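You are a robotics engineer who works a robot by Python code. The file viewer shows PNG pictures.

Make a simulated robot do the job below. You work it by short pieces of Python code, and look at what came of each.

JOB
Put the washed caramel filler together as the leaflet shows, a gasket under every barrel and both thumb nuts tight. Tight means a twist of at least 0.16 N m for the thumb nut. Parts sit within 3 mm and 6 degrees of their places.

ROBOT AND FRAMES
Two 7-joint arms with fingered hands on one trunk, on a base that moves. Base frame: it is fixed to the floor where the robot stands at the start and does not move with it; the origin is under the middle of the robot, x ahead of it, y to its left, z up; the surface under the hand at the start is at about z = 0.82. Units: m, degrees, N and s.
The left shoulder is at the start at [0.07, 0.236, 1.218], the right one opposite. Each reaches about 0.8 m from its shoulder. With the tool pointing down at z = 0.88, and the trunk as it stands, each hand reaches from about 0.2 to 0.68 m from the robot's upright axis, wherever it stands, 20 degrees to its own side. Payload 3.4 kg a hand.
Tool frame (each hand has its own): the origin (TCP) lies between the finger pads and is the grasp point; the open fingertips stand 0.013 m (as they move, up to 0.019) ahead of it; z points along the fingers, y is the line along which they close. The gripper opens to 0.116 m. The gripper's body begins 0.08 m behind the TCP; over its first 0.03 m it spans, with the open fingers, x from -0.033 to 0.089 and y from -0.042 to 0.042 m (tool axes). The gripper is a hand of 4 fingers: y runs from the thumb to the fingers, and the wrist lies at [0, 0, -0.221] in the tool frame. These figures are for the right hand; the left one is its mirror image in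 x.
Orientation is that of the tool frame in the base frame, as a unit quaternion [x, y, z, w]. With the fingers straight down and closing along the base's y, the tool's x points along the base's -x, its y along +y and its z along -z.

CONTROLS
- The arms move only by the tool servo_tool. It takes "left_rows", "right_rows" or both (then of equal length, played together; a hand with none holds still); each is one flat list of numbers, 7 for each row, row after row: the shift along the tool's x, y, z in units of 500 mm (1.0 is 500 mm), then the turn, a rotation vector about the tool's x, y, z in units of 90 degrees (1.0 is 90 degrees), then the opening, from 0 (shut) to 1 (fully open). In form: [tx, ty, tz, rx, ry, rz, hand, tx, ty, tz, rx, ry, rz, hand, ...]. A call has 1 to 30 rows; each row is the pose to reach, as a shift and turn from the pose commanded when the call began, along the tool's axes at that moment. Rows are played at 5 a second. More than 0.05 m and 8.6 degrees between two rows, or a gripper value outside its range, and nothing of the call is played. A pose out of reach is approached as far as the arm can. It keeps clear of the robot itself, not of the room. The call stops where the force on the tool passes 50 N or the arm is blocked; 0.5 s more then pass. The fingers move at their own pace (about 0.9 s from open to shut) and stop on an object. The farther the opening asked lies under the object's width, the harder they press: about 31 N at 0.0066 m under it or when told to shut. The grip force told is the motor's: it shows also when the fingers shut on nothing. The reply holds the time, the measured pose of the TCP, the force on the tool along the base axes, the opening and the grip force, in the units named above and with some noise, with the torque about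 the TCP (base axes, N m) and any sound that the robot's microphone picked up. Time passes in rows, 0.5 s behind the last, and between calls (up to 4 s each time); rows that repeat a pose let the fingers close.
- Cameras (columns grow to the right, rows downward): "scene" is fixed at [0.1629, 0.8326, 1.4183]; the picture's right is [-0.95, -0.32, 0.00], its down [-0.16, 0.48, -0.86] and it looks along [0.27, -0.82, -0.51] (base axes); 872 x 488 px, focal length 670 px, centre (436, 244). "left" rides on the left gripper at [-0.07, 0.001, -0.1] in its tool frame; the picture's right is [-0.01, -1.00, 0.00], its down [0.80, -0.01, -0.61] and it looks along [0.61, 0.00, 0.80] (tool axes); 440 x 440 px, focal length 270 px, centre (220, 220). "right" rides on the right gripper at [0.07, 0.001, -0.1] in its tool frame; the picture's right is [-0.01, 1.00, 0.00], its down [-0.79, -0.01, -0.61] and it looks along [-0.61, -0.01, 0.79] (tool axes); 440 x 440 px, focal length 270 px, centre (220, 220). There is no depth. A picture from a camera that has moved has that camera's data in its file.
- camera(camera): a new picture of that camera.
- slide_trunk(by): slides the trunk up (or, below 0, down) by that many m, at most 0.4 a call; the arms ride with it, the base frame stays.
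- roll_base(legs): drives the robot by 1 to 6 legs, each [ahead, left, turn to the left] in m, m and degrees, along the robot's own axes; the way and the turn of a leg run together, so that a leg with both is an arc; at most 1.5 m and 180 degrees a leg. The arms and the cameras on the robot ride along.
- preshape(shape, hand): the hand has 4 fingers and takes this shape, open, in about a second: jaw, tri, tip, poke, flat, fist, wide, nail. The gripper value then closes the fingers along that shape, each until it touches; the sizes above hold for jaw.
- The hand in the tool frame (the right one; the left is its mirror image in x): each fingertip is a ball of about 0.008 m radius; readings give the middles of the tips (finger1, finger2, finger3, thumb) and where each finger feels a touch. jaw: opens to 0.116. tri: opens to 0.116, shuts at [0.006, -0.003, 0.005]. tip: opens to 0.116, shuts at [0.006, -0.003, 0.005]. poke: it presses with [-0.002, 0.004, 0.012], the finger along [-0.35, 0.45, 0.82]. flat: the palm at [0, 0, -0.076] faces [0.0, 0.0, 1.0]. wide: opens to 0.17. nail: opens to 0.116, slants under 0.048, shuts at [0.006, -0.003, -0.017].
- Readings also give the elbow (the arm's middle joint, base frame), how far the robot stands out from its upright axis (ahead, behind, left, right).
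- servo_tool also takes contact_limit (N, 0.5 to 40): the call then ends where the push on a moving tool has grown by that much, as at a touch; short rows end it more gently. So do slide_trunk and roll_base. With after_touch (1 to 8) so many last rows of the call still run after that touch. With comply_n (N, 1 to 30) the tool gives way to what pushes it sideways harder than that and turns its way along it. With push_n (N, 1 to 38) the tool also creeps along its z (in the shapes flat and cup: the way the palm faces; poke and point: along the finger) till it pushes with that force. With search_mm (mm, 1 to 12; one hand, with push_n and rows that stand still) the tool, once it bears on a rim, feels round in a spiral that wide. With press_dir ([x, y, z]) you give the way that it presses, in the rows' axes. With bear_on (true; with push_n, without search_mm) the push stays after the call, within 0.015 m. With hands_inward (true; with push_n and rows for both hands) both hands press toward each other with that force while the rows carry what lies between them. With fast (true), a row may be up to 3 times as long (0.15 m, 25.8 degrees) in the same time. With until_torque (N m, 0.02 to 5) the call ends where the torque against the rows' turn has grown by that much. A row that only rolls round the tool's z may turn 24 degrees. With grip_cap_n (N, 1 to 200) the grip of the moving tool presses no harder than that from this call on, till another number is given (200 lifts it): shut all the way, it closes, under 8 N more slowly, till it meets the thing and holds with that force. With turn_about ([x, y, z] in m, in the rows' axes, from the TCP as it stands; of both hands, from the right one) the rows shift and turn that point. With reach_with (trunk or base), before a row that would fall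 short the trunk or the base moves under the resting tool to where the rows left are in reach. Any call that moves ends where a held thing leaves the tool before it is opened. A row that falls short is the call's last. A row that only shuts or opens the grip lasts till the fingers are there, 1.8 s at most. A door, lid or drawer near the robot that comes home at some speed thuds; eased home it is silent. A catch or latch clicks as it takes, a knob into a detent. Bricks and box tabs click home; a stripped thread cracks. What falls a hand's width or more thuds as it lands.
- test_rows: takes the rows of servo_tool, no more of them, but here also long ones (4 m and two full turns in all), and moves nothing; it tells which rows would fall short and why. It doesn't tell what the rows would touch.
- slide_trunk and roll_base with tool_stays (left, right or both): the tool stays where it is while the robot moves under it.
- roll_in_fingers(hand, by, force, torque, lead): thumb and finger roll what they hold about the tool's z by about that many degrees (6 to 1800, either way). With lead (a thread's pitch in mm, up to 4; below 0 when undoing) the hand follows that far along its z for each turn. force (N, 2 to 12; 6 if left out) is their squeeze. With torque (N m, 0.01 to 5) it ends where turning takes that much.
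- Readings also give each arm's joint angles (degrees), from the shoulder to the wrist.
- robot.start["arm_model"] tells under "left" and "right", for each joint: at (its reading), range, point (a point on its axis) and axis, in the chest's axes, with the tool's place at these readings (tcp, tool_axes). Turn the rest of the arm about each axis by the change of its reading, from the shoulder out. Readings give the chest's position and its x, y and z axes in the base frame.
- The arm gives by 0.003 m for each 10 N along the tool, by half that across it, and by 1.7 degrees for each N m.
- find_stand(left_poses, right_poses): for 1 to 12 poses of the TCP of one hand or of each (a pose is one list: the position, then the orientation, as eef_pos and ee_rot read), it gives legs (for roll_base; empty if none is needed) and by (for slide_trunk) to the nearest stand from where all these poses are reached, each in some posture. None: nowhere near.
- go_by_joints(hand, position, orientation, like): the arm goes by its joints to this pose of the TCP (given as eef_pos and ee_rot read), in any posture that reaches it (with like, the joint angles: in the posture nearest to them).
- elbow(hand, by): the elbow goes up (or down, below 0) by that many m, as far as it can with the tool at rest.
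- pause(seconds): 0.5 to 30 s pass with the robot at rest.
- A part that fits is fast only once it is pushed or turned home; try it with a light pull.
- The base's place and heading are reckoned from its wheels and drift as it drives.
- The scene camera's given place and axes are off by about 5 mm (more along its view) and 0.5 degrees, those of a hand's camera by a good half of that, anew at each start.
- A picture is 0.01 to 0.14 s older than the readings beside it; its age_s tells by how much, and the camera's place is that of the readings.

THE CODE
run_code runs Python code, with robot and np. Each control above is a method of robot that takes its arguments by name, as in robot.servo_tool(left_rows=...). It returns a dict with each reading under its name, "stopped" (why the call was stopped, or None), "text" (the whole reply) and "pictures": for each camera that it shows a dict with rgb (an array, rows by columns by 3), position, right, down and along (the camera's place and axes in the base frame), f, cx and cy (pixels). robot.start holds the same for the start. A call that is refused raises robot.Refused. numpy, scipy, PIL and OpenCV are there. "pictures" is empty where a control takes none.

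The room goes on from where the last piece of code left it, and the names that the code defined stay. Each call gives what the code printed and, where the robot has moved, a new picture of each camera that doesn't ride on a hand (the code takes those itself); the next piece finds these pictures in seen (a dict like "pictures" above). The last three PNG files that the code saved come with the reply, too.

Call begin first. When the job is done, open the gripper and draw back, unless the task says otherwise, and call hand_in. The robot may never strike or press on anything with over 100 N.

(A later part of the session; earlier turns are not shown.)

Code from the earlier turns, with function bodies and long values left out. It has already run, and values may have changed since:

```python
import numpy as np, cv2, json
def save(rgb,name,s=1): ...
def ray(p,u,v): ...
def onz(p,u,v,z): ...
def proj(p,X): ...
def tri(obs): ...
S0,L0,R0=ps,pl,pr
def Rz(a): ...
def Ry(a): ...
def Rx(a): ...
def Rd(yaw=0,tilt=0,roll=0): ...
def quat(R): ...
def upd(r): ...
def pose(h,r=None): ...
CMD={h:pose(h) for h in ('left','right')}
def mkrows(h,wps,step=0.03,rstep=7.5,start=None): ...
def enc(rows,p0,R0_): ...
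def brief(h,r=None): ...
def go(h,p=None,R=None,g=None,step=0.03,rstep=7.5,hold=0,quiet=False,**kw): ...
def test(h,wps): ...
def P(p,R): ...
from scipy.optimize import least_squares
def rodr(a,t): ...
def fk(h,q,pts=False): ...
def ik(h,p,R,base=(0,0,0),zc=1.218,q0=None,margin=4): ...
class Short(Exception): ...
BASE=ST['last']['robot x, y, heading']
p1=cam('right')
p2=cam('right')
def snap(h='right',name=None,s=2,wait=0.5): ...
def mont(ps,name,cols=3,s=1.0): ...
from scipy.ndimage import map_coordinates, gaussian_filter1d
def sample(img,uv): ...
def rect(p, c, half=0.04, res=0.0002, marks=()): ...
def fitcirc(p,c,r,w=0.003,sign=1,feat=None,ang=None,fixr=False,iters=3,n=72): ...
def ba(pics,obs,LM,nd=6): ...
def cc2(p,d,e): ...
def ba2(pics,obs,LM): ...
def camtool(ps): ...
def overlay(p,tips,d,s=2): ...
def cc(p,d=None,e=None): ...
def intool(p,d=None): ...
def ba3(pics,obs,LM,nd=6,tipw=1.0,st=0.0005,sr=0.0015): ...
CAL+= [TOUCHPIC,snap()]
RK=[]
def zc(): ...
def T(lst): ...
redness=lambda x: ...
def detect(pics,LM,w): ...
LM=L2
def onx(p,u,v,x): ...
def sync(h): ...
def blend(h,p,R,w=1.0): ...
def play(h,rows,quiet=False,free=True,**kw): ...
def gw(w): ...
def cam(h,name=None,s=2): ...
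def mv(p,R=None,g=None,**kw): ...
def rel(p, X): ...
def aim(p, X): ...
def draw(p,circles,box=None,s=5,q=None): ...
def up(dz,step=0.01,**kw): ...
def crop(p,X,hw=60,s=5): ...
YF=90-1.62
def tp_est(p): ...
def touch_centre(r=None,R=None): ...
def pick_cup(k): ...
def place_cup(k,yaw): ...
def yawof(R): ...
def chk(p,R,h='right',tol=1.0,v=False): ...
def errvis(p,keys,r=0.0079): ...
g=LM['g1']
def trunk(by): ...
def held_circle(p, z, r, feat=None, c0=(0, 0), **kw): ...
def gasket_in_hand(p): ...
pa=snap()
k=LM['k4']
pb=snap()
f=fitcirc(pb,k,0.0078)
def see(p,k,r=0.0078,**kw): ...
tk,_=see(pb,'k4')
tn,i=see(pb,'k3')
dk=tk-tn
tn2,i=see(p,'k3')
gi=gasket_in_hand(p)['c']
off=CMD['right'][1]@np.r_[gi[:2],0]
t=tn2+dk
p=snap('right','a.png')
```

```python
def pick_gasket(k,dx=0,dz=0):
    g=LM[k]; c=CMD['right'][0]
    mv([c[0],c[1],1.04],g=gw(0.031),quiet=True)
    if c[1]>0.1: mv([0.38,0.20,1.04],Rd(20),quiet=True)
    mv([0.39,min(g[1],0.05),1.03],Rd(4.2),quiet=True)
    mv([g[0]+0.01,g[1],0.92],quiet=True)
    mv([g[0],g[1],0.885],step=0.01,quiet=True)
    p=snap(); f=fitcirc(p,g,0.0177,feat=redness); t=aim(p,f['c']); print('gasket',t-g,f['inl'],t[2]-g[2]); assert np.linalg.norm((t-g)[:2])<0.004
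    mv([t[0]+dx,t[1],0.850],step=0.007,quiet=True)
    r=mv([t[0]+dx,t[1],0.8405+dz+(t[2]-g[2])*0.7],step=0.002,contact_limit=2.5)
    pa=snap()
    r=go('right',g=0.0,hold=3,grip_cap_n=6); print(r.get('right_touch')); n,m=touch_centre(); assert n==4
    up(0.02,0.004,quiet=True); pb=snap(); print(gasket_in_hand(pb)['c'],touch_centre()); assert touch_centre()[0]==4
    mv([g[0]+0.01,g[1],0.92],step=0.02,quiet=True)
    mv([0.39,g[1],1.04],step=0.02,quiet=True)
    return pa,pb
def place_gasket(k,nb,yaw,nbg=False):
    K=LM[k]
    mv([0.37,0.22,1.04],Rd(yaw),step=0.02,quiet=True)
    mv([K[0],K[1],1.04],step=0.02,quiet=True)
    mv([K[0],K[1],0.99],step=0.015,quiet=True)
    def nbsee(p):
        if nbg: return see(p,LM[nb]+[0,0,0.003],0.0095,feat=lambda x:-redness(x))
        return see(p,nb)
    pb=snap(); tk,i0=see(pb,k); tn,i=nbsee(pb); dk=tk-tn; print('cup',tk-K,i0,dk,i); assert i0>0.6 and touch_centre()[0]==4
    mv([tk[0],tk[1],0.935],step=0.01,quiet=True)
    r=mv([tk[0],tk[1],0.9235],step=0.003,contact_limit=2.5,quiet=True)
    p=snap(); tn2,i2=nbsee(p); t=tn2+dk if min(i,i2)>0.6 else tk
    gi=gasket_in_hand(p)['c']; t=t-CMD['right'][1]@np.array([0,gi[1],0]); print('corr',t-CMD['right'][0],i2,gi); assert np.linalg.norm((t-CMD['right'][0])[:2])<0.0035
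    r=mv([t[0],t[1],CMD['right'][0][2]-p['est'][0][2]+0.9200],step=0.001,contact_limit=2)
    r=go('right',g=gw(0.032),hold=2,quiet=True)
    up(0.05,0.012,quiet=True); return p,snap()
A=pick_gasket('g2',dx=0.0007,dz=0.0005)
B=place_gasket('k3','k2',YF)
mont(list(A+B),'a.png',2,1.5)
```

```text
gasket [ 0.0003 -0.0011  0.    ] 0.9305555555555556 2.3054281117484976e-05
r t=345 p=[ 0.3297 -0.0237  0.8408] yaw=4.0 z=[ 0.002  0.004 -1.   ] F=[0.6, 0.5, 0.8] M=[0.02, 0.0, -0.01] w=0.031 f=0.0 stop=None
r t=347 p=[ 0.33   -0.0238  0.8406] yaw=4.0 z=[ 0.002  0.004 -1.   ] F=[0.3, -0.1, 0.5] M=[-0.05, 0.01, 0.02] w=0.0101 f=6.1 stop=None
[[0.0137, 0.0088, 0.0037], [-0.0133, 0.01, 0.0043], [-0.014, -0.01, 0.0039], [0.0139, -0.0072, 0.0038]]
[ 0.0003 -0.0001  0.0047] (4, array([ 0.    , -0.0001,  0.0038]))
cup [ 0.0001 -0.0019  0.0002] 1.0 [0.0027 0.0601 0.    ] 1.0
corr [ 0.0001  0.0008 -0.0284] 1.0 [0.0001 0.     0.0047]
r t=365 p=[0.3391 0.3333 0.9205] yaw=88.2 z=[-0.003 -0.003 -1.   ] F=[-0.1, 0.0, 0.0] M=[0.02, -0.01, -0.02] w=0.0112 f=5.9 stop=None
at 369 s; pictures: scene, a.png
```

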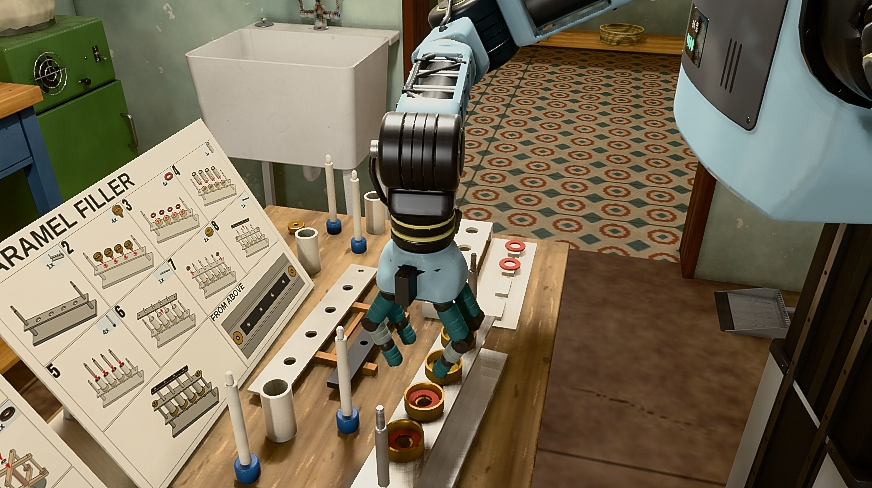

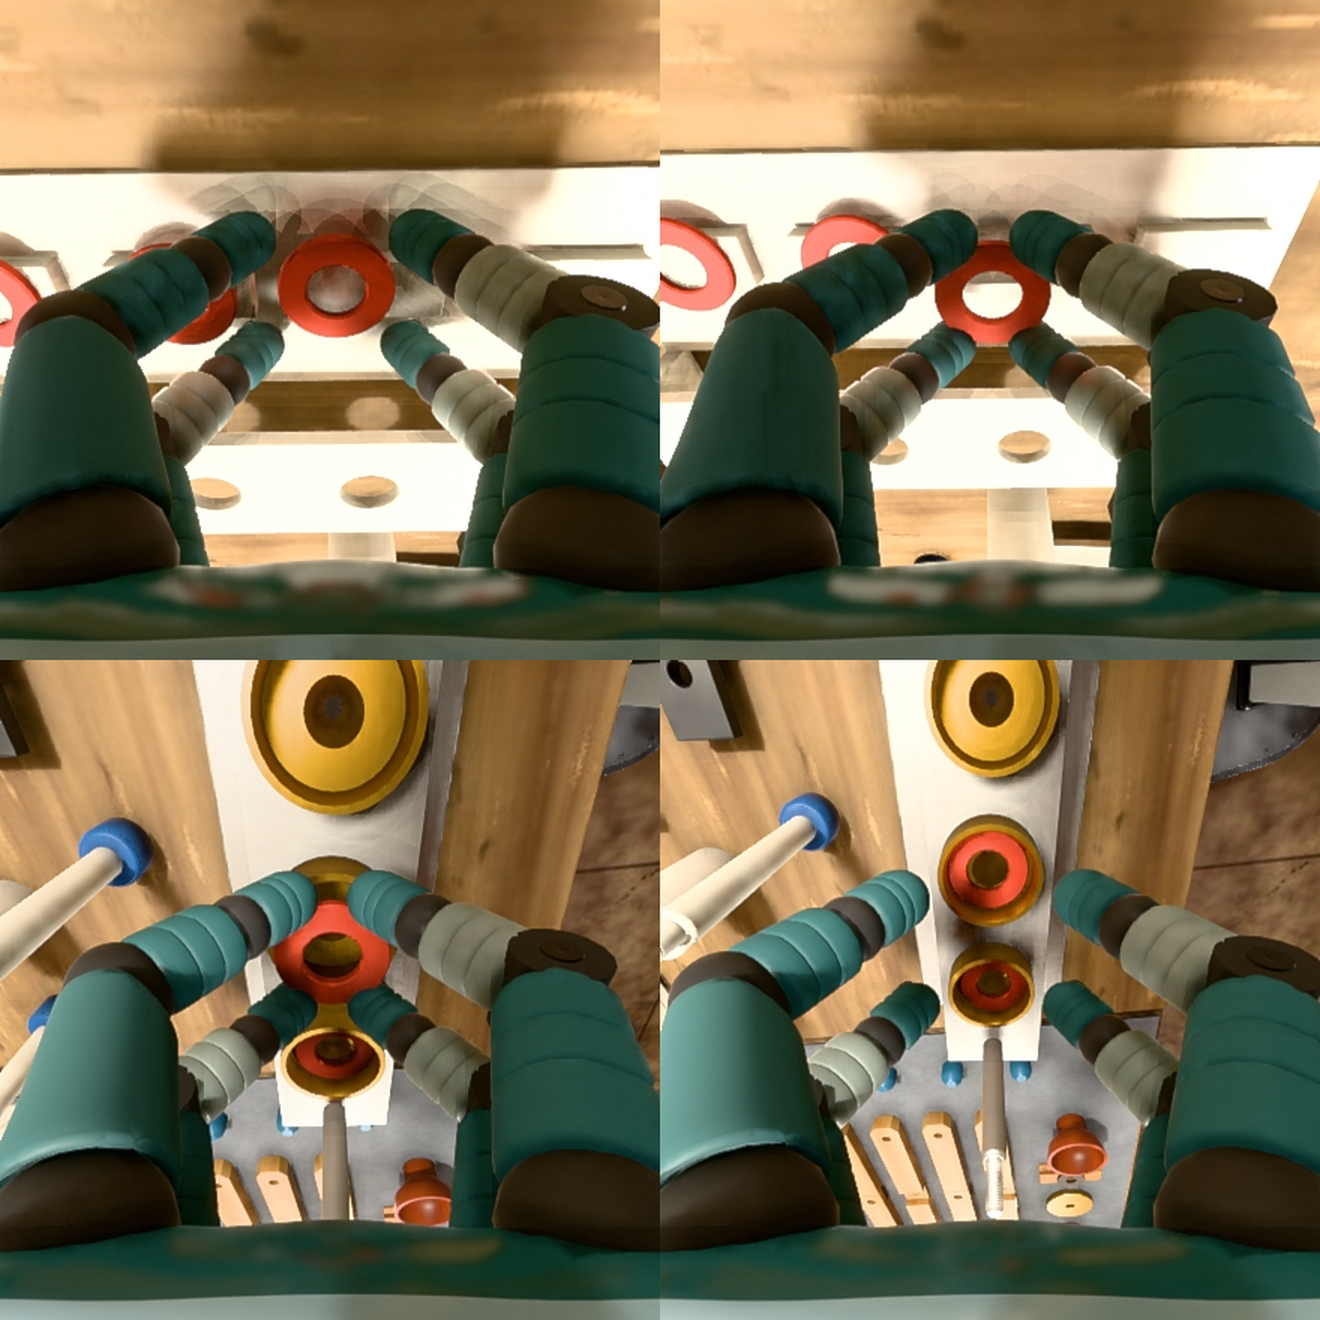

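```python
A=pick_gasket('g3')
B=place_gasket('k2','k1',YF)
A2=pick_gasket('g4')
B2=place_gasket('k1','k2',YF-180,nbg=True)
mont(list(B+B2),'a.png',2,1.5)
```

```text
gasket [-0.0008 -0.0001  0.0002] 0.9166666666666666 0.00016462977237874377
r t=381 p=[ 0.3336 -0.0679  0.8397] yaw=4.6 z=[-0.     0.004 -1.   ] F=[0.0, -0.5, 0.7] M=[0.01, 0.0, 0.04] w=0.0317 f=0.0 stop=None
r t=384 p=[ 0.3335 -0.068   0.8396] yaw=4.6 z=[-0.     0.004 -1.   ] F=[-0.3, 0.3, 0.0] M=[0.0, 0.0, 0.04] w=0.0138 f=6.2 stop=None
[[0.0132, 0.0104, 0.0039], [-0.0134, 0.0086, 0.0044], [-0.014, -0.0087, 0.0046], [0.0142, -0.0087, 0.0041]]
[ 0.0006 -0.0002  0.0047] (4, array([0.0001, 0.0005, 0.0035]))
cup [-0.0015  0.0008  0.0001] 1.0 [0.0007 0.0589 0.    ] 1.0
corr [-0.0001 -0.0014 -0.0282] 1.0 [ 0.0007 -0.0004  0.0047]
r t=402 p=[0.3366 0.2741 0.92  ] yaw=88.1 z=[ 0.001 -0.001 -1.   ] F=[-0.6, -0.2, -0.6] M=[0.03, 0.01, -0.07] w=0.0124 f=6.5 stop=None
gasket [-0.0009  0.      0.0002] 0.9583333333333334 0.0002445761974123606
r t=418 p=[ 0.3386 -0.1299  0.8415] yaw=4.2 z=[-0.004 -0.002 -1.   ] F=[0.6, -0.1, 0.7] M=[-0.03, -0.02, -0.03] w=0.0308 f=0.1 stop=None
r t=421 p=[ 0.3387 -0.13    0.8415] yaw=4.2 z=[-0.004 -0.004 -1.   ] F=[0.0, 0.5, -0.4] M=[0.0, 0.02, -0.01] w=0.0128 f=6.2 stop=None
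[[0.0141, 0.0094, 0.0049], [-0.0138, 0.0078, 0.0038], [-0.0147, -0.0087, 0.0037], [0.014, -0.0114, 0.0055]]
[ 0.0017 -0.0009  0.0047] (4, array([-0.    , -0.0003,  0.0048]))
cup [0.0012 0.0014 0.0001] 1.0 [-0.0008 -0.0585 -0.003 ] 0.9861111111111112
corr [ 0.0007 -0.0007 -0.0288] 1.0 [ 0.0049 -0.0008  0.0047]
r t=438 p=[0.3368 0.2148 0.9222] yaw=-91.6 z=[ 0.  0. -1.] F=[1.3, -1.7, 1.1] M=[-0.04, -0.03, 0.01] w=0.0089 f=6.1 stop=stopped in row 4 (right hand): the force on the tool changed by as much as was asked; the commanded pose now lies on the row's line, as far along as the tool got
at 442 s; pictures: scene, a.png
```

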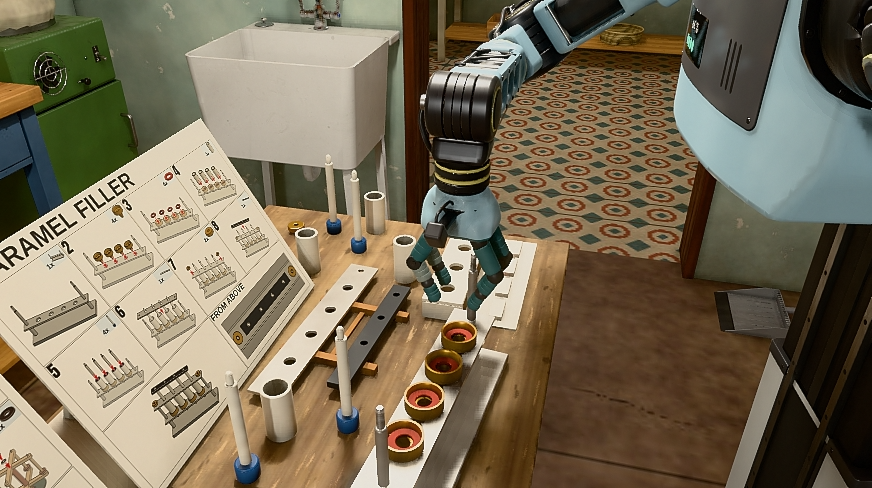

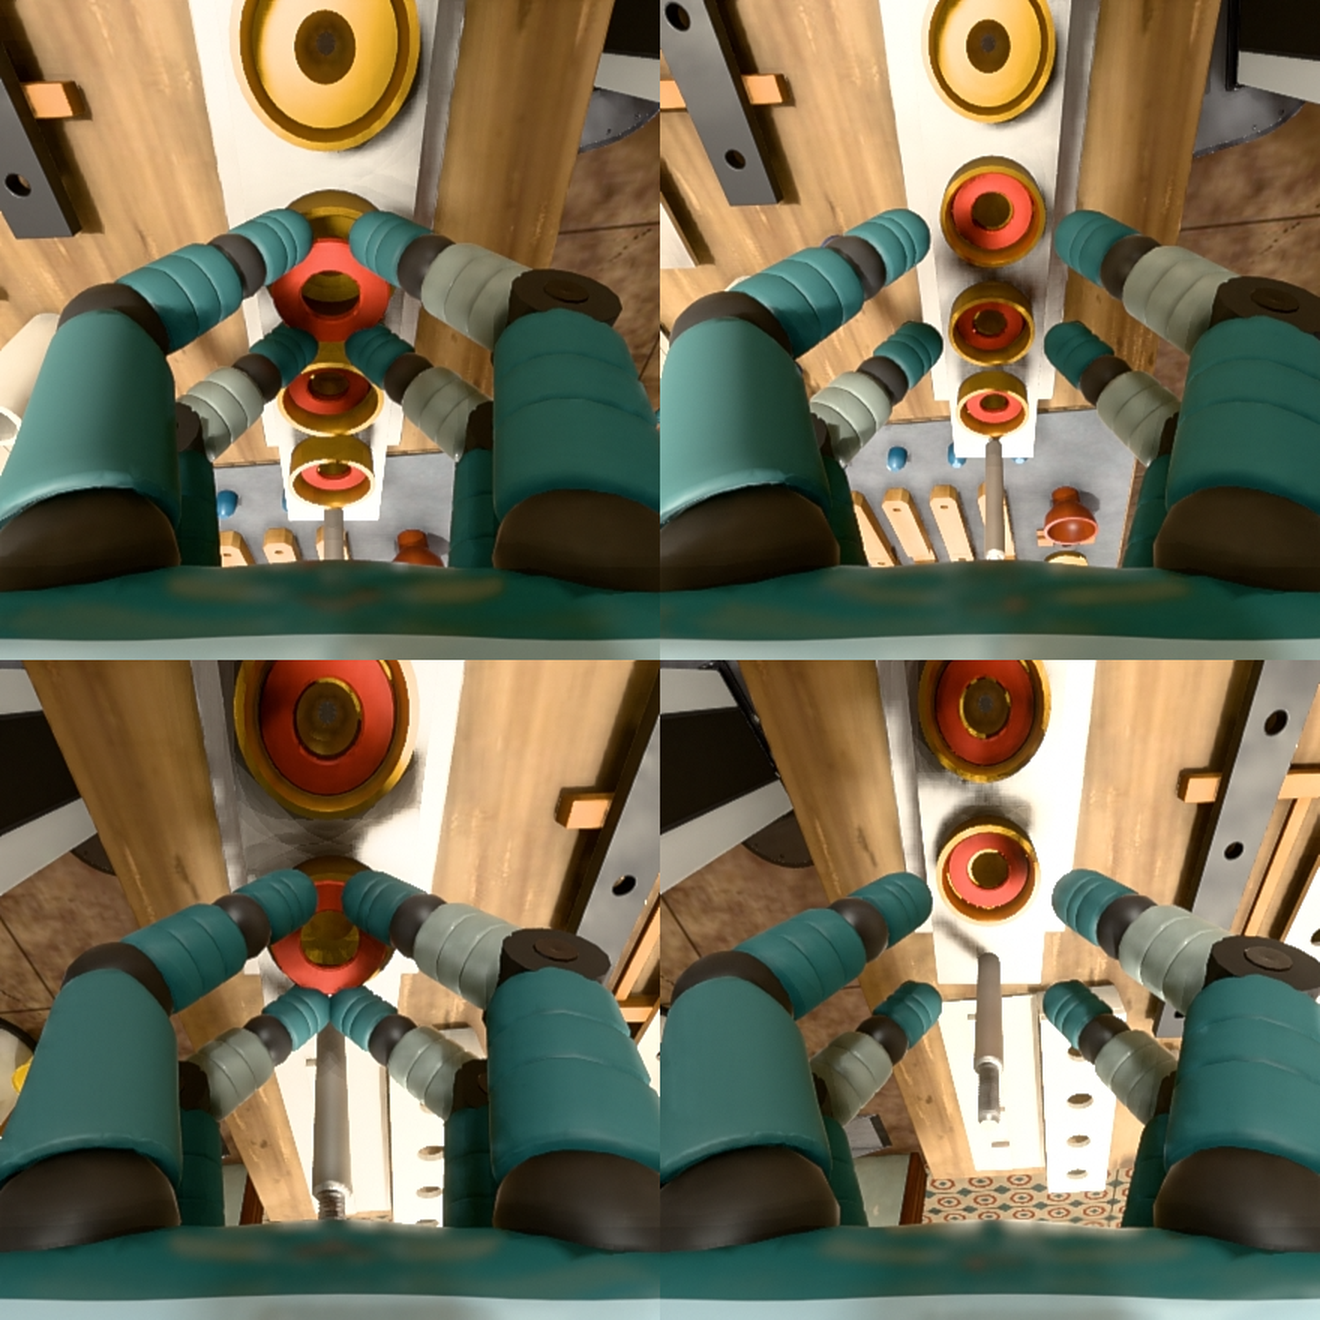

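```python
mv([*CMD['right'][0][:2],1.04],g=0.7,quiet=True)
mv([0.335,0.245,1.03],Rd(0),quiet=True)
mv([0.335,0.255,0.99],quiet=True); pa=snap()
mv([0.335,0.255,1.03],quiet=True)
mv([0.34,0.35,1.03],quiet=True); mv([0.34,0.35,1.005],quiet=True); pb=snap()
ims=[]
for p,k in((pa,'k1'),(pa,'k2'),(pb,'k3'),(pb,'k4')):
    rim=fitcirc(p,LM[k]+[0,0,0.012],0.0218,w=0.002,sign=0)
    f=fitcirc(p,LM[k]+[0,0,0.003],0.0095,feat=lambda x:-redness(x))
    print(k,rim['c'],rim['r'],rim['inl'],f['c']-rim['c'],f['r'],f['inl'])
    ims.append(draw(p,[(f['c'],0.0095),(f['c'],0.0175),(rim['c'],0.0218)],box=tuple(np.r_[proj(cc(p),LM[k])-45,proj(cc(p),LM[k])+45].astype(int)[[0,1,0,1]]+[0,0,90,90]),s=8))
mont(ims,'a.png',2)
```

```text
k1 [0.3351 0.2132 0.907 ] 0.021789022938441694 0.2777777777777778 [ 0.0006  0.0035 -0.009 ] 0.008868813821856116 0.9861111111111112
k2 [0.3368 0.2743 0.907 ] 0.02193929832022705 0.75 [ 0.     -0.0003 -0.009 ] 0.00867183955646052 0.9583333333333334
k3 [0.339  0.3345 0.907 ] 0.020611007632593218 0.5694444444444444 [ 0.0021 -0.001  -0.009 ] 0.008622156369934724 0.9166666666666666
k4 [0.342  0.3947 0.907 ] 0.02199745293548068 0.875 [-0.0014 -0.0003 -0.009 ] 0.008610033083987315 1.0
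at 451 s; pictures: scene, a.png
```

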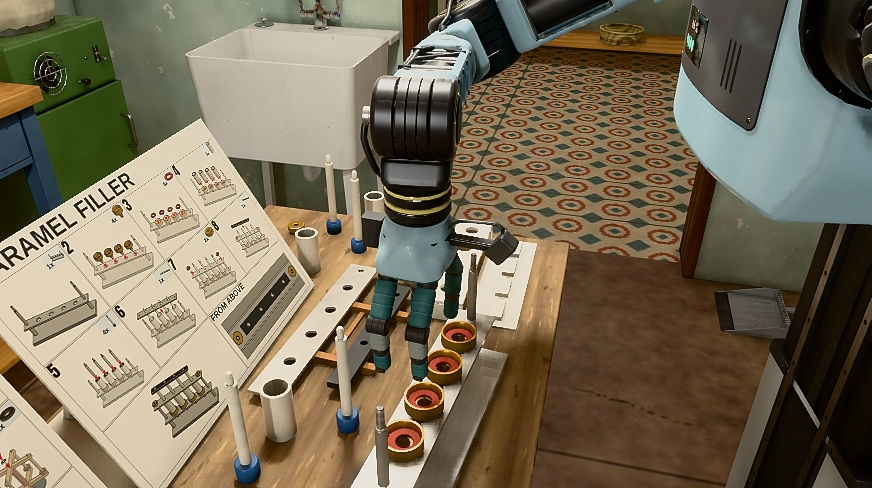

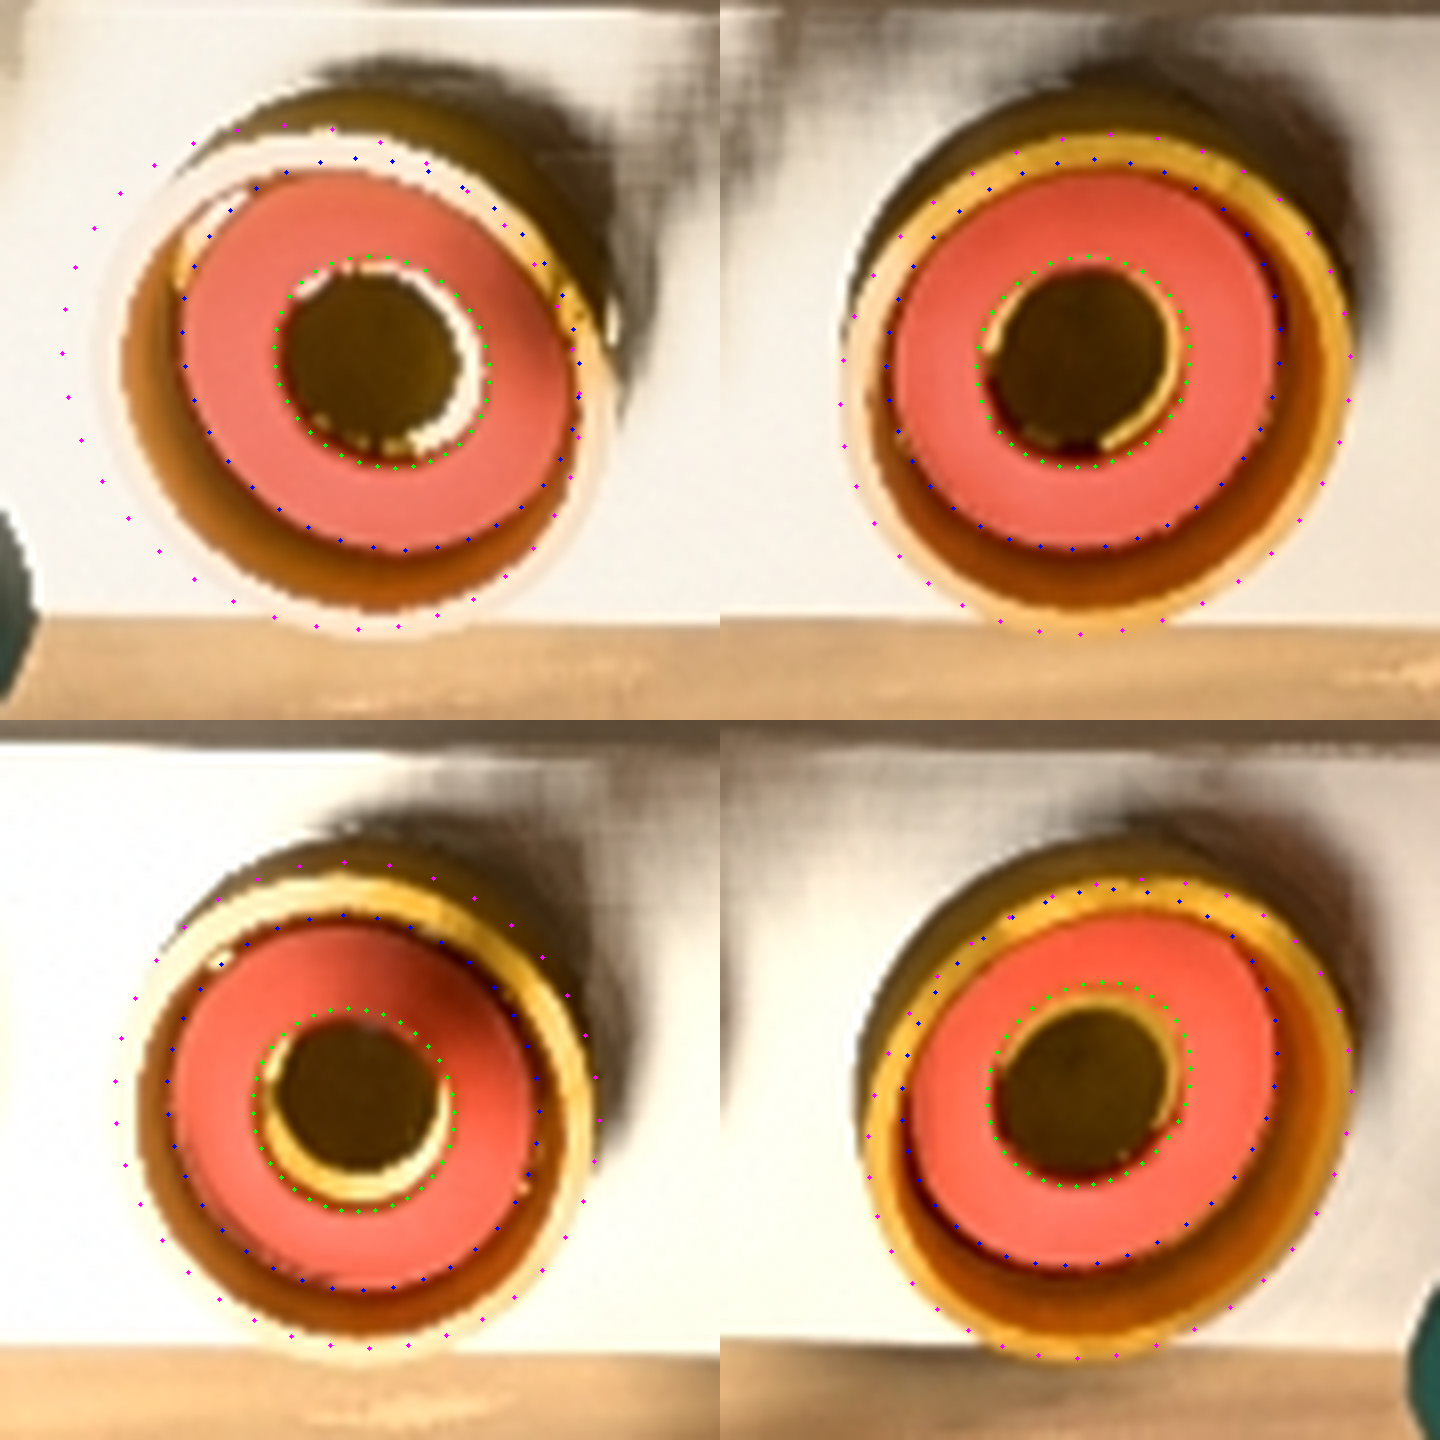

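```python
print('leaf BR',T([(p2,440-795/2.5,440-893/2.5),(CAL[0],188/1.2,232/1.2),(CAL[3],110/1.2,(614-528)/1.2),(CAL[7],(872-528)/1.2,(1336-1056)/1.2)]))
print('leaf TR',T([(p2,440-797/2.5,440-214/2.5),(dict(S0,cam='scene'),402/2,237/2)]))
print('leaf BL',onz(cc(p1),440-196/2.5,440-927/2.5,0.825))
print('P3 head',T([(CAL[6],177/1.2,(1406-1056)/1.2),(CAL[7],(832-528)/1.2,(1418-1056)/1.2),(RK[3],308/1.4,(1067-616)/1.4),(RK[4],(1064-616)/1.4,(1017-616)/1.4)]))
print('P4 head',T([(CAL[6],192/1.2,(1451-1056)/1.2),(CAL[7],(874-528)/1.2,(1449-1056)/1.2),(RK[3],266/1.4,(1109-616)/1.4),(RK[4],(1065-616)/1.4,(1073-616)/1.4)]))
print('N1',T([(CAL[6],236/1.2,(1468-1056)/1.2),(CAL[7],(924-528)/1.2,(1443-1056)/1.2)]), onz(cc(CAL[6]),236/1.2,(1468-1056)/1.2,0.832))
print('N2',T([(CAL[0],174/1.2,291/1.2),(CAL[1],(688-528)/1.2,369/1.2),(CAL[4],(561-528)/1.2,(562-528)/1.2)]))
for nm,X,ps_ in [('B2',[0.4902,0.0031,0.89],[RK[0],RK[2],RK[4],CAL[0],CAL[5]]),('B1',[0.5104,0.3602,0.89],[CAL[0],CAL[3],CAL[4],CAL[6]])]:
    for p in ps_:
        fi=fitcirc(p,X,0.014,w=0.0035,sign=1); fo=fitcirc(p,fi['c'],0.018,w=0.002,sign=-1) if fi else None
        print(nm,fi and (fi['c'],round(fi['r'],4),round(fi['inl'],2)),fo and (round(fo['r'],4),round(fo['inl'],2)))
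```

```text
leaf BR (array([0.6119, 0.0766, 0.8272]), [array([0. , 0.3]), array([0.4, 0.6]), array([ 0.5, -0.6]), array([-0.5, -0.1])])
leaf TR (array([0.7581, 0.0873, 1.0891]), [array([-1.3,  2.5]), array([0. , 1.7])])
leaf BL [0.5834 0.4977 0.825 ]
P3 head (array([ 0.5934, -0.0506,  0.8307]), [array([1.1, 0.8]), array([-0.8,  0.2]), array([0.4, 0.4]), array([-1.2, -0.8])])
P4 head (array([ 0.6633, -0.0962,  0.8298]), [array([0.8, 0.9]), array([-1. , -0.4]), array([0.2, 0.2]), array([-0.6, -0.3])])
N1 (array([ 0.7365, -0.0834,  0.819 ]), [array([-0.1,  0.5]), array([-0.2, -0.5])]) [ 0.7241 -0.0704  0.832 ]
N2 (array([0.6947, 0.0468, 0.829 ]), [array([-0.3,  0.3]), array([ 0.5, -0. ]), array([ 0.4, -0.3])])
B2 (array([0.4891, 0.0033, 0.89  ]), np.float64(0.0136), 1.0) (np.float64(0.0181), 0.9)
B2 (array([0.4892, 0.0033, 0.89  ]), np.float64(0.0135), 0.97) (np.float64(0.0183), 0.44)
B2 (array([0.4892, 0.0031, 0.89  ]), np.float64(0.0136), 0.96) (np.float64(0.0181), 0.78)
B2 (array([0.489, 0.003, 0.89 ]), np.float64(0.0136), 0.94) (np.float64(0.0182), 0.79)
B2 (array([0.4889, 0.003 , 0.89  ]), np.float64(0.0138), 1.0) (np.float64(0.0181), 0.94)
B1 (array([0.5107, 0.3595, 0.89  ]), np.float64(0.0136), 0.92) (np.float64(0.0183), 0.64)
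B1 (array([0.5104, 0.36  , 0.89  ]), np.float64(0.0133), 0.71) (np.float64(0.0182), 0.44)
B1 (array([0.5104, 0.3596, 0.89  ]), np.float64(0.0137), 0.94) (np.float64(0.0181), 0.62)
B1 (array([0.5107, 0.3596, 0.89  ]), np.float64(0.0137), 0.76) (np.float64(0.0182), 0.5)
at 451 s; pictures: none, as the robot has not moved
```

```python
def hand_pts(w):
    yt=w/2+0.008; d2=np.interp(yt,[0.008,0.016,0.034,0.066],[0.031,0.028,0.022,-0.003]); P_=[]
    for sx in(1,-1):
        for sy in(1,-1):
            ch=np.array([[0.019,yt,0.0045,0.009],[0.019,yt+0.3*d2,-0.0085,0.009],[0.019,yt+d2,-0.032,0.013],[0.019,0.028,-0.08,0.014]])
            for a,b in zip(ch[:-1],ch[1:]):
                for s in np.linspace(0,1,6): P_.append((a+(b-a)*s)*[sx,sy,1,1])
    def box(x,y,z):
        for a in np.linspace(*x,max(2,int((x[1]-x[0])/0.007))):
            for b in np.linspace(*y,max(2,int((y[1]-y[0])/0.007))):
                for c in np.linspace(*z,4): P_.append([a,b,c,0.0])
    box((-0.034,0.036),(-0.042,0.042),(-0.13,-0.075)); box((0.03,0.092),(-0.02,0.02),(-0.135,-0.094)); box((-0.052,-0.03),(-0.012,0.012),(-0.135,-0.097))
    for z in np.linspace(-0.13,-0.26,8): P_.append([0,0,z,0.048])
    return np.array(P_)
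OBS={'B1':(0.5105,0.3597,0.018,0.89),'B2':(0.4891,0.0032,0.018,0.89),'B3':(0.5927,-0.125,0.018,0.89),'B4':(0.6425,0.036,0.018,0.89),
'P1':(0.5144,0.4294,0.006,0.97),'P2':(0.4395,0.3267,0.006,0.97),'P3':(0.5934,-0.0506,0.006,0.97),'P4':(0.6633,-0.0962,0.006,0.97),'S1':(0.335,0.1645,0.006,0.99),'S2':(0.3428,0.4444,0.006,0.99)}
LF=[np.array([0.6119,0.0766,0.8272]),np.array([0.7581,0.0873,1.0891]),np.array([0.5834,0.4977,0.825])]
def clear(p,R,w,skip=(),det=False):
    H=hand_pts(w); X=H[:,:3]@R.T+p; out={}
    for k,(x,y,r,zt) in OBS.items():
        if k in skip: continue
        dr=np.maximum(np.hypot(X[:,0]-x,X[:,1]-y)-r,0); dz=np.maximum(X[:,2]-zt,0); out[k]=(np.hypot(dr,dz)-H[:,3]).min()
    a=LF[2]-LF[0]; La=np.linalg.norm(a); a/=La; b=LF[1]-LF[0]; b-=a*(a@b); Lb=np.linalg.norm(b); b/=Lb; n=np.cross(a,b)
    Y=X-LF[0]; u=Y@a; v=Y@b
    out['leaf']=(np.sqrt((u-np.clip(u,0,La+0.5))**2+(v-np.clip(v,0,Lb))**2+np.maximum(np.abs(Y@n)-0.003,0)**2)-H[:,3]).min()
    k=min(out,key=out.get); return (out if det else (round(out[k]*1000),k))
def best(p,w,skip,yaws=range(-90,151,15),dz=(0,0.04,0.08)):
    print([(y,min(clear(np.array(p)+[0,0,d],Rd(y),w,skip) for d in dz)) for y in yaws])
for k in('B1','B2','B3','B4'):
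    print(k); best([*OBS[k][:2],0.878],0.036,(k,))
for z_ in(1.345,1.27,1.22):
  for k,y in(('B1',105),('B2',90),('B3',90),('B4',90)):
    print(z_,k,[ (np.round(q),round(e,1)) for q,e in [ik('right',[*OBS[k][:2],z],Rd(y),BASE,z_,q0=[80,40,-95,80,80,-80,-30-y],margin=2) for z in(0.878,1.08)]])
```

```text
B1
[(-90, (2, 'P1')), (-75, (2, 'P1')), (-60, (11, 'P2')), (-45, (5, 'P2')), (-30, (-2, 'P1')), (-15, (-1, 'P1')), (0, (5, 'P1')), (15, (-3, 'P1')), (30, (2, 'P1')), (45, (2, 'P2')), (60, (17, 'P1')), (75, (12, 'P1')), (90, (6, 'P2')), (105, (8, 'P2')), (120, (11, 'P2')), (135, (5, 'P2')), (150, (-2, 'P1'))]
B2
[(-90, (45, 'P3')), (-75, (51, 'P3')), (-60, (62, 'P3')), (-45, (59, 'P3')), (-30, (60, 'P3')), (-15, (58, 'P3')), (0, (61, 'P3')), (15, (54, 'P3')), (30, (46, 'P3')), (45, (44, 'P3')), (60, (49, 'P3')), (75, (45, 'P3')), (90, (45, 'P3')), (105, (51, 'P3')), (120, (38, 'P3')), (135, (19, 'P3')), (150, (20, 'P3'))]
B3
[(-90, (2, 'P3')), (-75, (2, 'P3')), (-60, (7, 'P4')), (-45, (3, 'P4')), (-30, (4, 'P3')), (-15, (2, 'P3')), (0, (11, 'P3')), (15, (2, 'P3')), (30, (4, 'P3')), (45, (15, 'P3')), (60, (21, 'P4')), (75, (10, 'P4')), (90, (3, 'P4')), (105, (8, 'P4')), (120, (7, 'P4')), (135, (3, 'P4')), (150, (4, 'P3'))]
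B4
[(-90, (10, 'leaf')), (-75, (2, 'leaf')), (-60, (-9, 'leaf')), (-45, (-13, 'leaf')), (-30, (-11, 'leaf')), (-15, (-10, 'leaf')), (0, (-13, 'leaf')), (15, (-11, 'leaf')), (30, (-6, 'leaf')), (45, (0, 'leaf')), (60, (3, 'P3')), (75, (2, 'P3')), (90, (12, 'leaf')), (105, (2, 'leaf')), (120, (-9, 'leaf')), (135, (-13, 'leaf')), (150, (-11, 'leaf'))]
1.345 B1 [(array([  64.,   -8.,  -97.,   31.,   79.,  -66., -137.]), np.float64(0.0)), (array([  85.,    7.,  -90.,   65.,   86.,  -87., -122.]), np.float64(0.0))]
1.345 B2 [(array([  65.,   63., -103.,   94.,   74.,  -56., -128.]), np.float64(0.0)), (array([  84.,   78.,  -92.,  114.,   86.,  -84., -128.]), np.float64(0.0))]
1.345 B3 [(array([  60.,   56.,  -92.,   52.,   93.,  -59., -168.]), np.float64(0.0)), (array([  84.,   73.,  -91.,   77.,   90.,  -84., -160.]), np.float64(0.0))]
1.345 B4 [(array([  64.,   28.,  -90.,   32.,   88.,  -64., -161.]), np.float64(0.0)), (array([  85.,   47.,  -90.,   65.,   88.,  -85., -146.]), np.float64(0.0))]
1.27 B1 [(array([  72.,    2.,  -95.,   52.,   79.,  -75., -127.]), np.float64(0.0)), (array([  94.,    8.,  -90.,   65.,   93.,  -92., -122.]), np.float64(0.0))]
1.27 B2 [(array([  73.,   71., -100.,  104.,   77.,  -66., -127.]), np.float64(0.0)), (array([  91.,   78.,  -85.,  114.,   92.,  -95., -128.]), np.float64(0.0))]
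1.27 B3 [(array([  70.,   65.,  -94.,   67.,   91.,  -67., -163.]), np.float64(0.0)), (array([  92.,   73.,  -87.,   78.,   89.,  -95., -160.]), np.float64(0.0))]
1.27 B4 [(array([  72.,   40.,  -92.,   53.,   87.,  -71., -151.]), np.float64(0.0)), (array([  92.,   47.,  -87.,   66.,   89.,  -94., -146.]), np.float64(0.0))]
1.22 B1 [(array([  77.,    5.,  -93.,   59.,   81.,  -80., -124.]), np.float64(0.0)), (array([  97.,    6.,  -86.,   63.,   94.,  -98., -123.]), np.float64(0.0))]
1.22 B2 [(array([  77.,   74.,  -97.,  109.,   80.,  -73., -128.]), np.float64(0.0)), (array([  96.,   76.,  -82.,  112.,   97., -102., -128.]), np.float64(0.0))]
1.22 B3 [(array([  76.,   69.,  -93.,   73.,   90.,  -73., -161.]), np.float64(0.0)), (array([  97.,   71.,  -84.,   76.,   89., -103., -160.]), np.float64(0.0))]
1.22 B4 [(array([  77.,   44.,  -91.,   60.,   87.,  -77., -148.]), np.float64(0.0)), (array([  95.,   46.,  -84.,   63.,   89., -101., -147.]), np.float64(0.0))]
at 451 s; pictures: none, as the robot has not moved
```

```python
mv([0.37,0.30,1.16],Rd(45),gw(0.032),quiet=True)
trunk(-0.07)
def see_barrel(p,X):
    fi=fitcirc(p,X,0.0136,w=0.004,sign=1,fixr=False)
    return fi
def over(k,yaw,z,zt=1.08):
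    x,y=OBS[k][:2]; c=CMD['right'][0]
    if c[2]<zt-0.005: mv([c[0],c[1],zt],quiet=True)
    mv([x,y,zt],Rd(yaw),quiet=True)
    mv([x,y,z],step=0.02,quiet=True)
def pick_barrel(k,yaw):
    X=np.array([*OBS[k][:2],0.89])
    go('right',g=gw(0.032),quiet=True)
    over(k,yaw,0.985)
    p0=snap(); f=see_barrel(p0,X); t=aim(p0,f['c']); print('far',t-X,f['r'],f['inl']); assert f['inl']>0.5
    print('clear',min(clear(np.array([t[0],t[1],z]),Rd(yaw),0.032,(k,)) for z in(0.884,0.92,0.96)))
    r=mv([t[0],t[1],0.925],step=0.005,contact_limit=3,quiet=True); assert not r['stopped']
    p=snap(); f=see_barrel(p,f['c']); t=aim(p,f['c']); print('near',t-X,f['r'],f['inl']); assert f['inl']>0.5
    r=mv([t[0],t[1],0.883+0.7*(t[2]-0.89)],step=0.004,contact_limit=3); assert not r['stopped']
    go('right',g=gw(0.018),hold=1,grip_cap_n=10,quiet=True)
    r=go('right',g=0.0,hold=2,grip_cap_n=10); print(r.get('right_touch')); assert touch_centre()[0]==4
    pa=snap()
    up(0.02,0.005,quiet=True)
    r=go('right',[*CMD['right'][0][:2],1.08],step=0.015); pb=snap(); print(touch_centre())
    return [p0,p,pa,pb]
A=pick_barrel('B2',90); mont(A,'a.png',2,1.5); del OBS['B2']
```

```text
r t=454 p=[0.3704 0.2999 1.0917] yaw=45.0 z=[-0.003  0.001 -1.   ] F=[-0.1, -0.2, 0.6] M=[0.0, -0.01, 0.06] w=0.0322 f=0.1 stop=None
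[0.0031, 0.2241, 1.2749] None
far [0.0001 0.     0.0003] 0.01401769811778947 0.9027777777777778
clear (46, 'P3')
near [0.0009 0.0005 0.    ] 0.014131485575767043 0.8888888888888888
r t=466 p=[0.4895 0.0033 0.8823] yaw=90.2 z=[ 0.003  0.    -1.   ] F=[0.4, -0.4, -0.1] M=[-0.03, 0.03, 0.01] w=0.0319 f=0.1 stop=None
r t=468 p=[0.4897 0.0032 0.8821] yaw=90.2 z=[ 0.003  0.    -1.   ] F=[0.1, -0.5, -0.2] M=[0.01, 0.0, 0.01] w=0.014 f=9.7 stop=None
[[0.0152, 0.0087, 0.0035], [-0.0138, 0.0093, 0.0048], [-0.0151, -0.0089, 0.0042], [0.0136, -0.01, 0.0031]]
r t=472 p=[0.4898 0.0029 1.0805] yaw=90.2 z=[ 0.004  0.001 -1.   ] F=[0.3, -0.3, -0.1] M=[0.01, 0.01, -0.05] w=0.014 f=9.9 stop=None
(4, array([0.0004, 0.0003, 0.0037]))
at 473 s; pictures: scene, a.png
```

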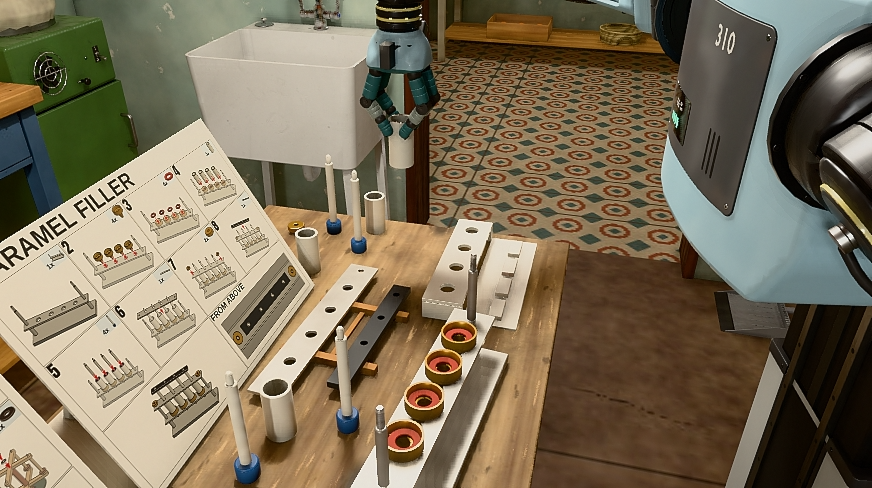

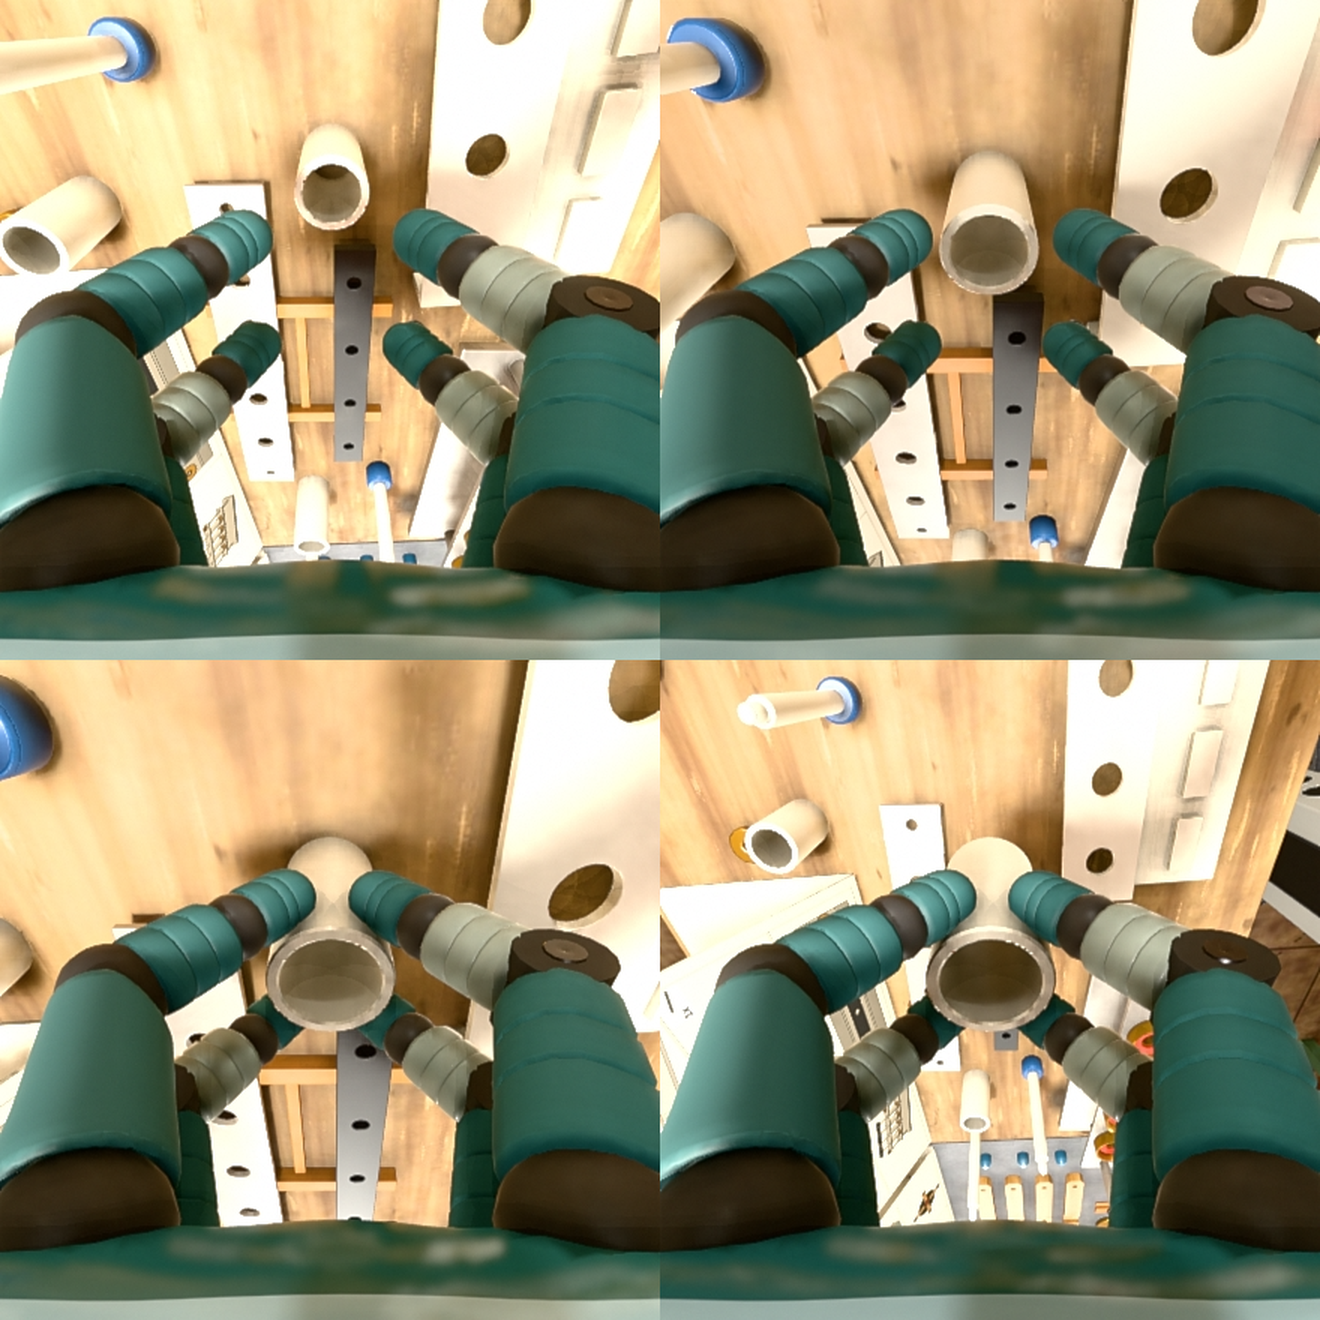

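```python
def fitsil(p,c,circs,w=0.0025,feat=lambda x:x[...,2],q=None,sign=1,iters=3):
    # circs: list of (dz, r, a0, a1); fit common centre with fixed radii
    q=q or cc(p); c=np.array(c,float)
    for it in range(iters):
        E=[];Rr=[];tot=0
        for dz,r,a0,a1 in circs:
            th=np.radians(np.arange(a0,a1+.1,4)); dirs=np.stack([np.cos(th),np.sin(th),0*th],-1); rs=np.linspace(r-w,r+w,51)
            X=c+[0,0,dz]+dirs[:,None,:]*rs[None,:,None]; uv=proj(q,X); I=feat(sample(p['rgb'],uv))
            G=gaussian_filter1d(I,2.5,axis=1,order=1,mode='nearest'); G=G*sign if sign else np.abs(G)
            k=G.argmax(1); ok=(k>1)&(k<49)&(G.max(1)>0.15)&(uv.min((1,2))>0)&(uv.max((1,2))<440); tot+=len(th)
            E+=list((c+dirs*rs[k][:,None])[ok,:2]); Rr+=[r]*ok.sum()
        E=np.array(E);Rr=np.array(Rr)
        if len(E)<6: return None
        s=least_squares(lambda x:(np.linalg.norm(E-x,axis=1)-Rr)*1000,c[:2],loss='cauchy',f_scale=0.25,x_scale=0.001); c[:2]=s.x; w=max(0.0013,w*0.6)
    return dict(c=c,inl=round(float((np.abs(s.fun)<0.4).sum()/tot),2))
def toolq(p): return intool(p)
def barrel_bottom(p,zb): return fitsil(p,[0,0,zb],[(0,0.018,-70,70)],q=intool(p),feat=lambda x:x[...,2],sign=0)
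def see_cup(p,k):
    K=LM[k]; q=cc(p); a=np.degrees(np.arctan2(*(K-q['position'])[[1,0]]))
    f1=fitsil(p,K,[(0.012,0.0219,a-80,a+80),(-0.004,0.0219,a+100,a+260)])
    f2=fitsil(p,K,[(0,0.0078,0,356)],feat=lambda x:x[...,1],w=0.0022)
    return f1,f2
ZB=0.063
print([barrel_bottom(p,ZB) for p in A[2:]])
K=LM['k4']
mv([0.39,0.22,1.08],Rd(YF),step=0.02,quiet=True)
mv([K[0],K[1]-0.03,1.08],step=0.02,quiet=True)
mv([K[0],K[1]-0.03,1.05],step=0.01,quiet=True); pa=snap()
mv([K[0],K[1]+0.012,1.06],step=0.01,quiet=True); pb=snap()
for p in(pa,pb):
    print(barrel_bottom(p,ZB))
    for k in('k4','k3'): print(k,[f and (np.round((aim(p,f['c']) if p is pb else p['cmd'][0]+rel(p,f['c']))-LM[k],4),f['inl']) for f in see_cup(p,k)])
mont([pa,pb],'a.png',2,2)
```

```text
[{'c': array([-0.0003, -0.0009,  0.063 ]), 'inl': 1.0}, {'c': array([-0.0003, -0.0008,  0.063 ]), 'inl': 0.97}]
{'c': array([-0.0005, -0.001 ,  0.063 ]), 'inl': 0.89}
k4 [(array([-0.0015, -0.0004,  0.0003]), 0.38), None]
k3 [(array([-0.0028, -0.0006,  0.0003]), 0.48), (array([-0.0015, -0.0014,  0.0003]), 0.84)]
{'c': array([-0.0005, -0.001 ,  0.063 ]), 'inl': 0.97}
k4 [(array([-0.0009, -0.0001, -0.0002]), 0.71), (array([-0.0007, -0.0005, -0.0002]), 0.76)]
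k3 [(array([-0.0025,  0.0012, -0.0002]), 0.29), (array([-0.0007, -0.0012, -0.0002]), 0.53)]
at 483 s; pictures: scene, a.png
```

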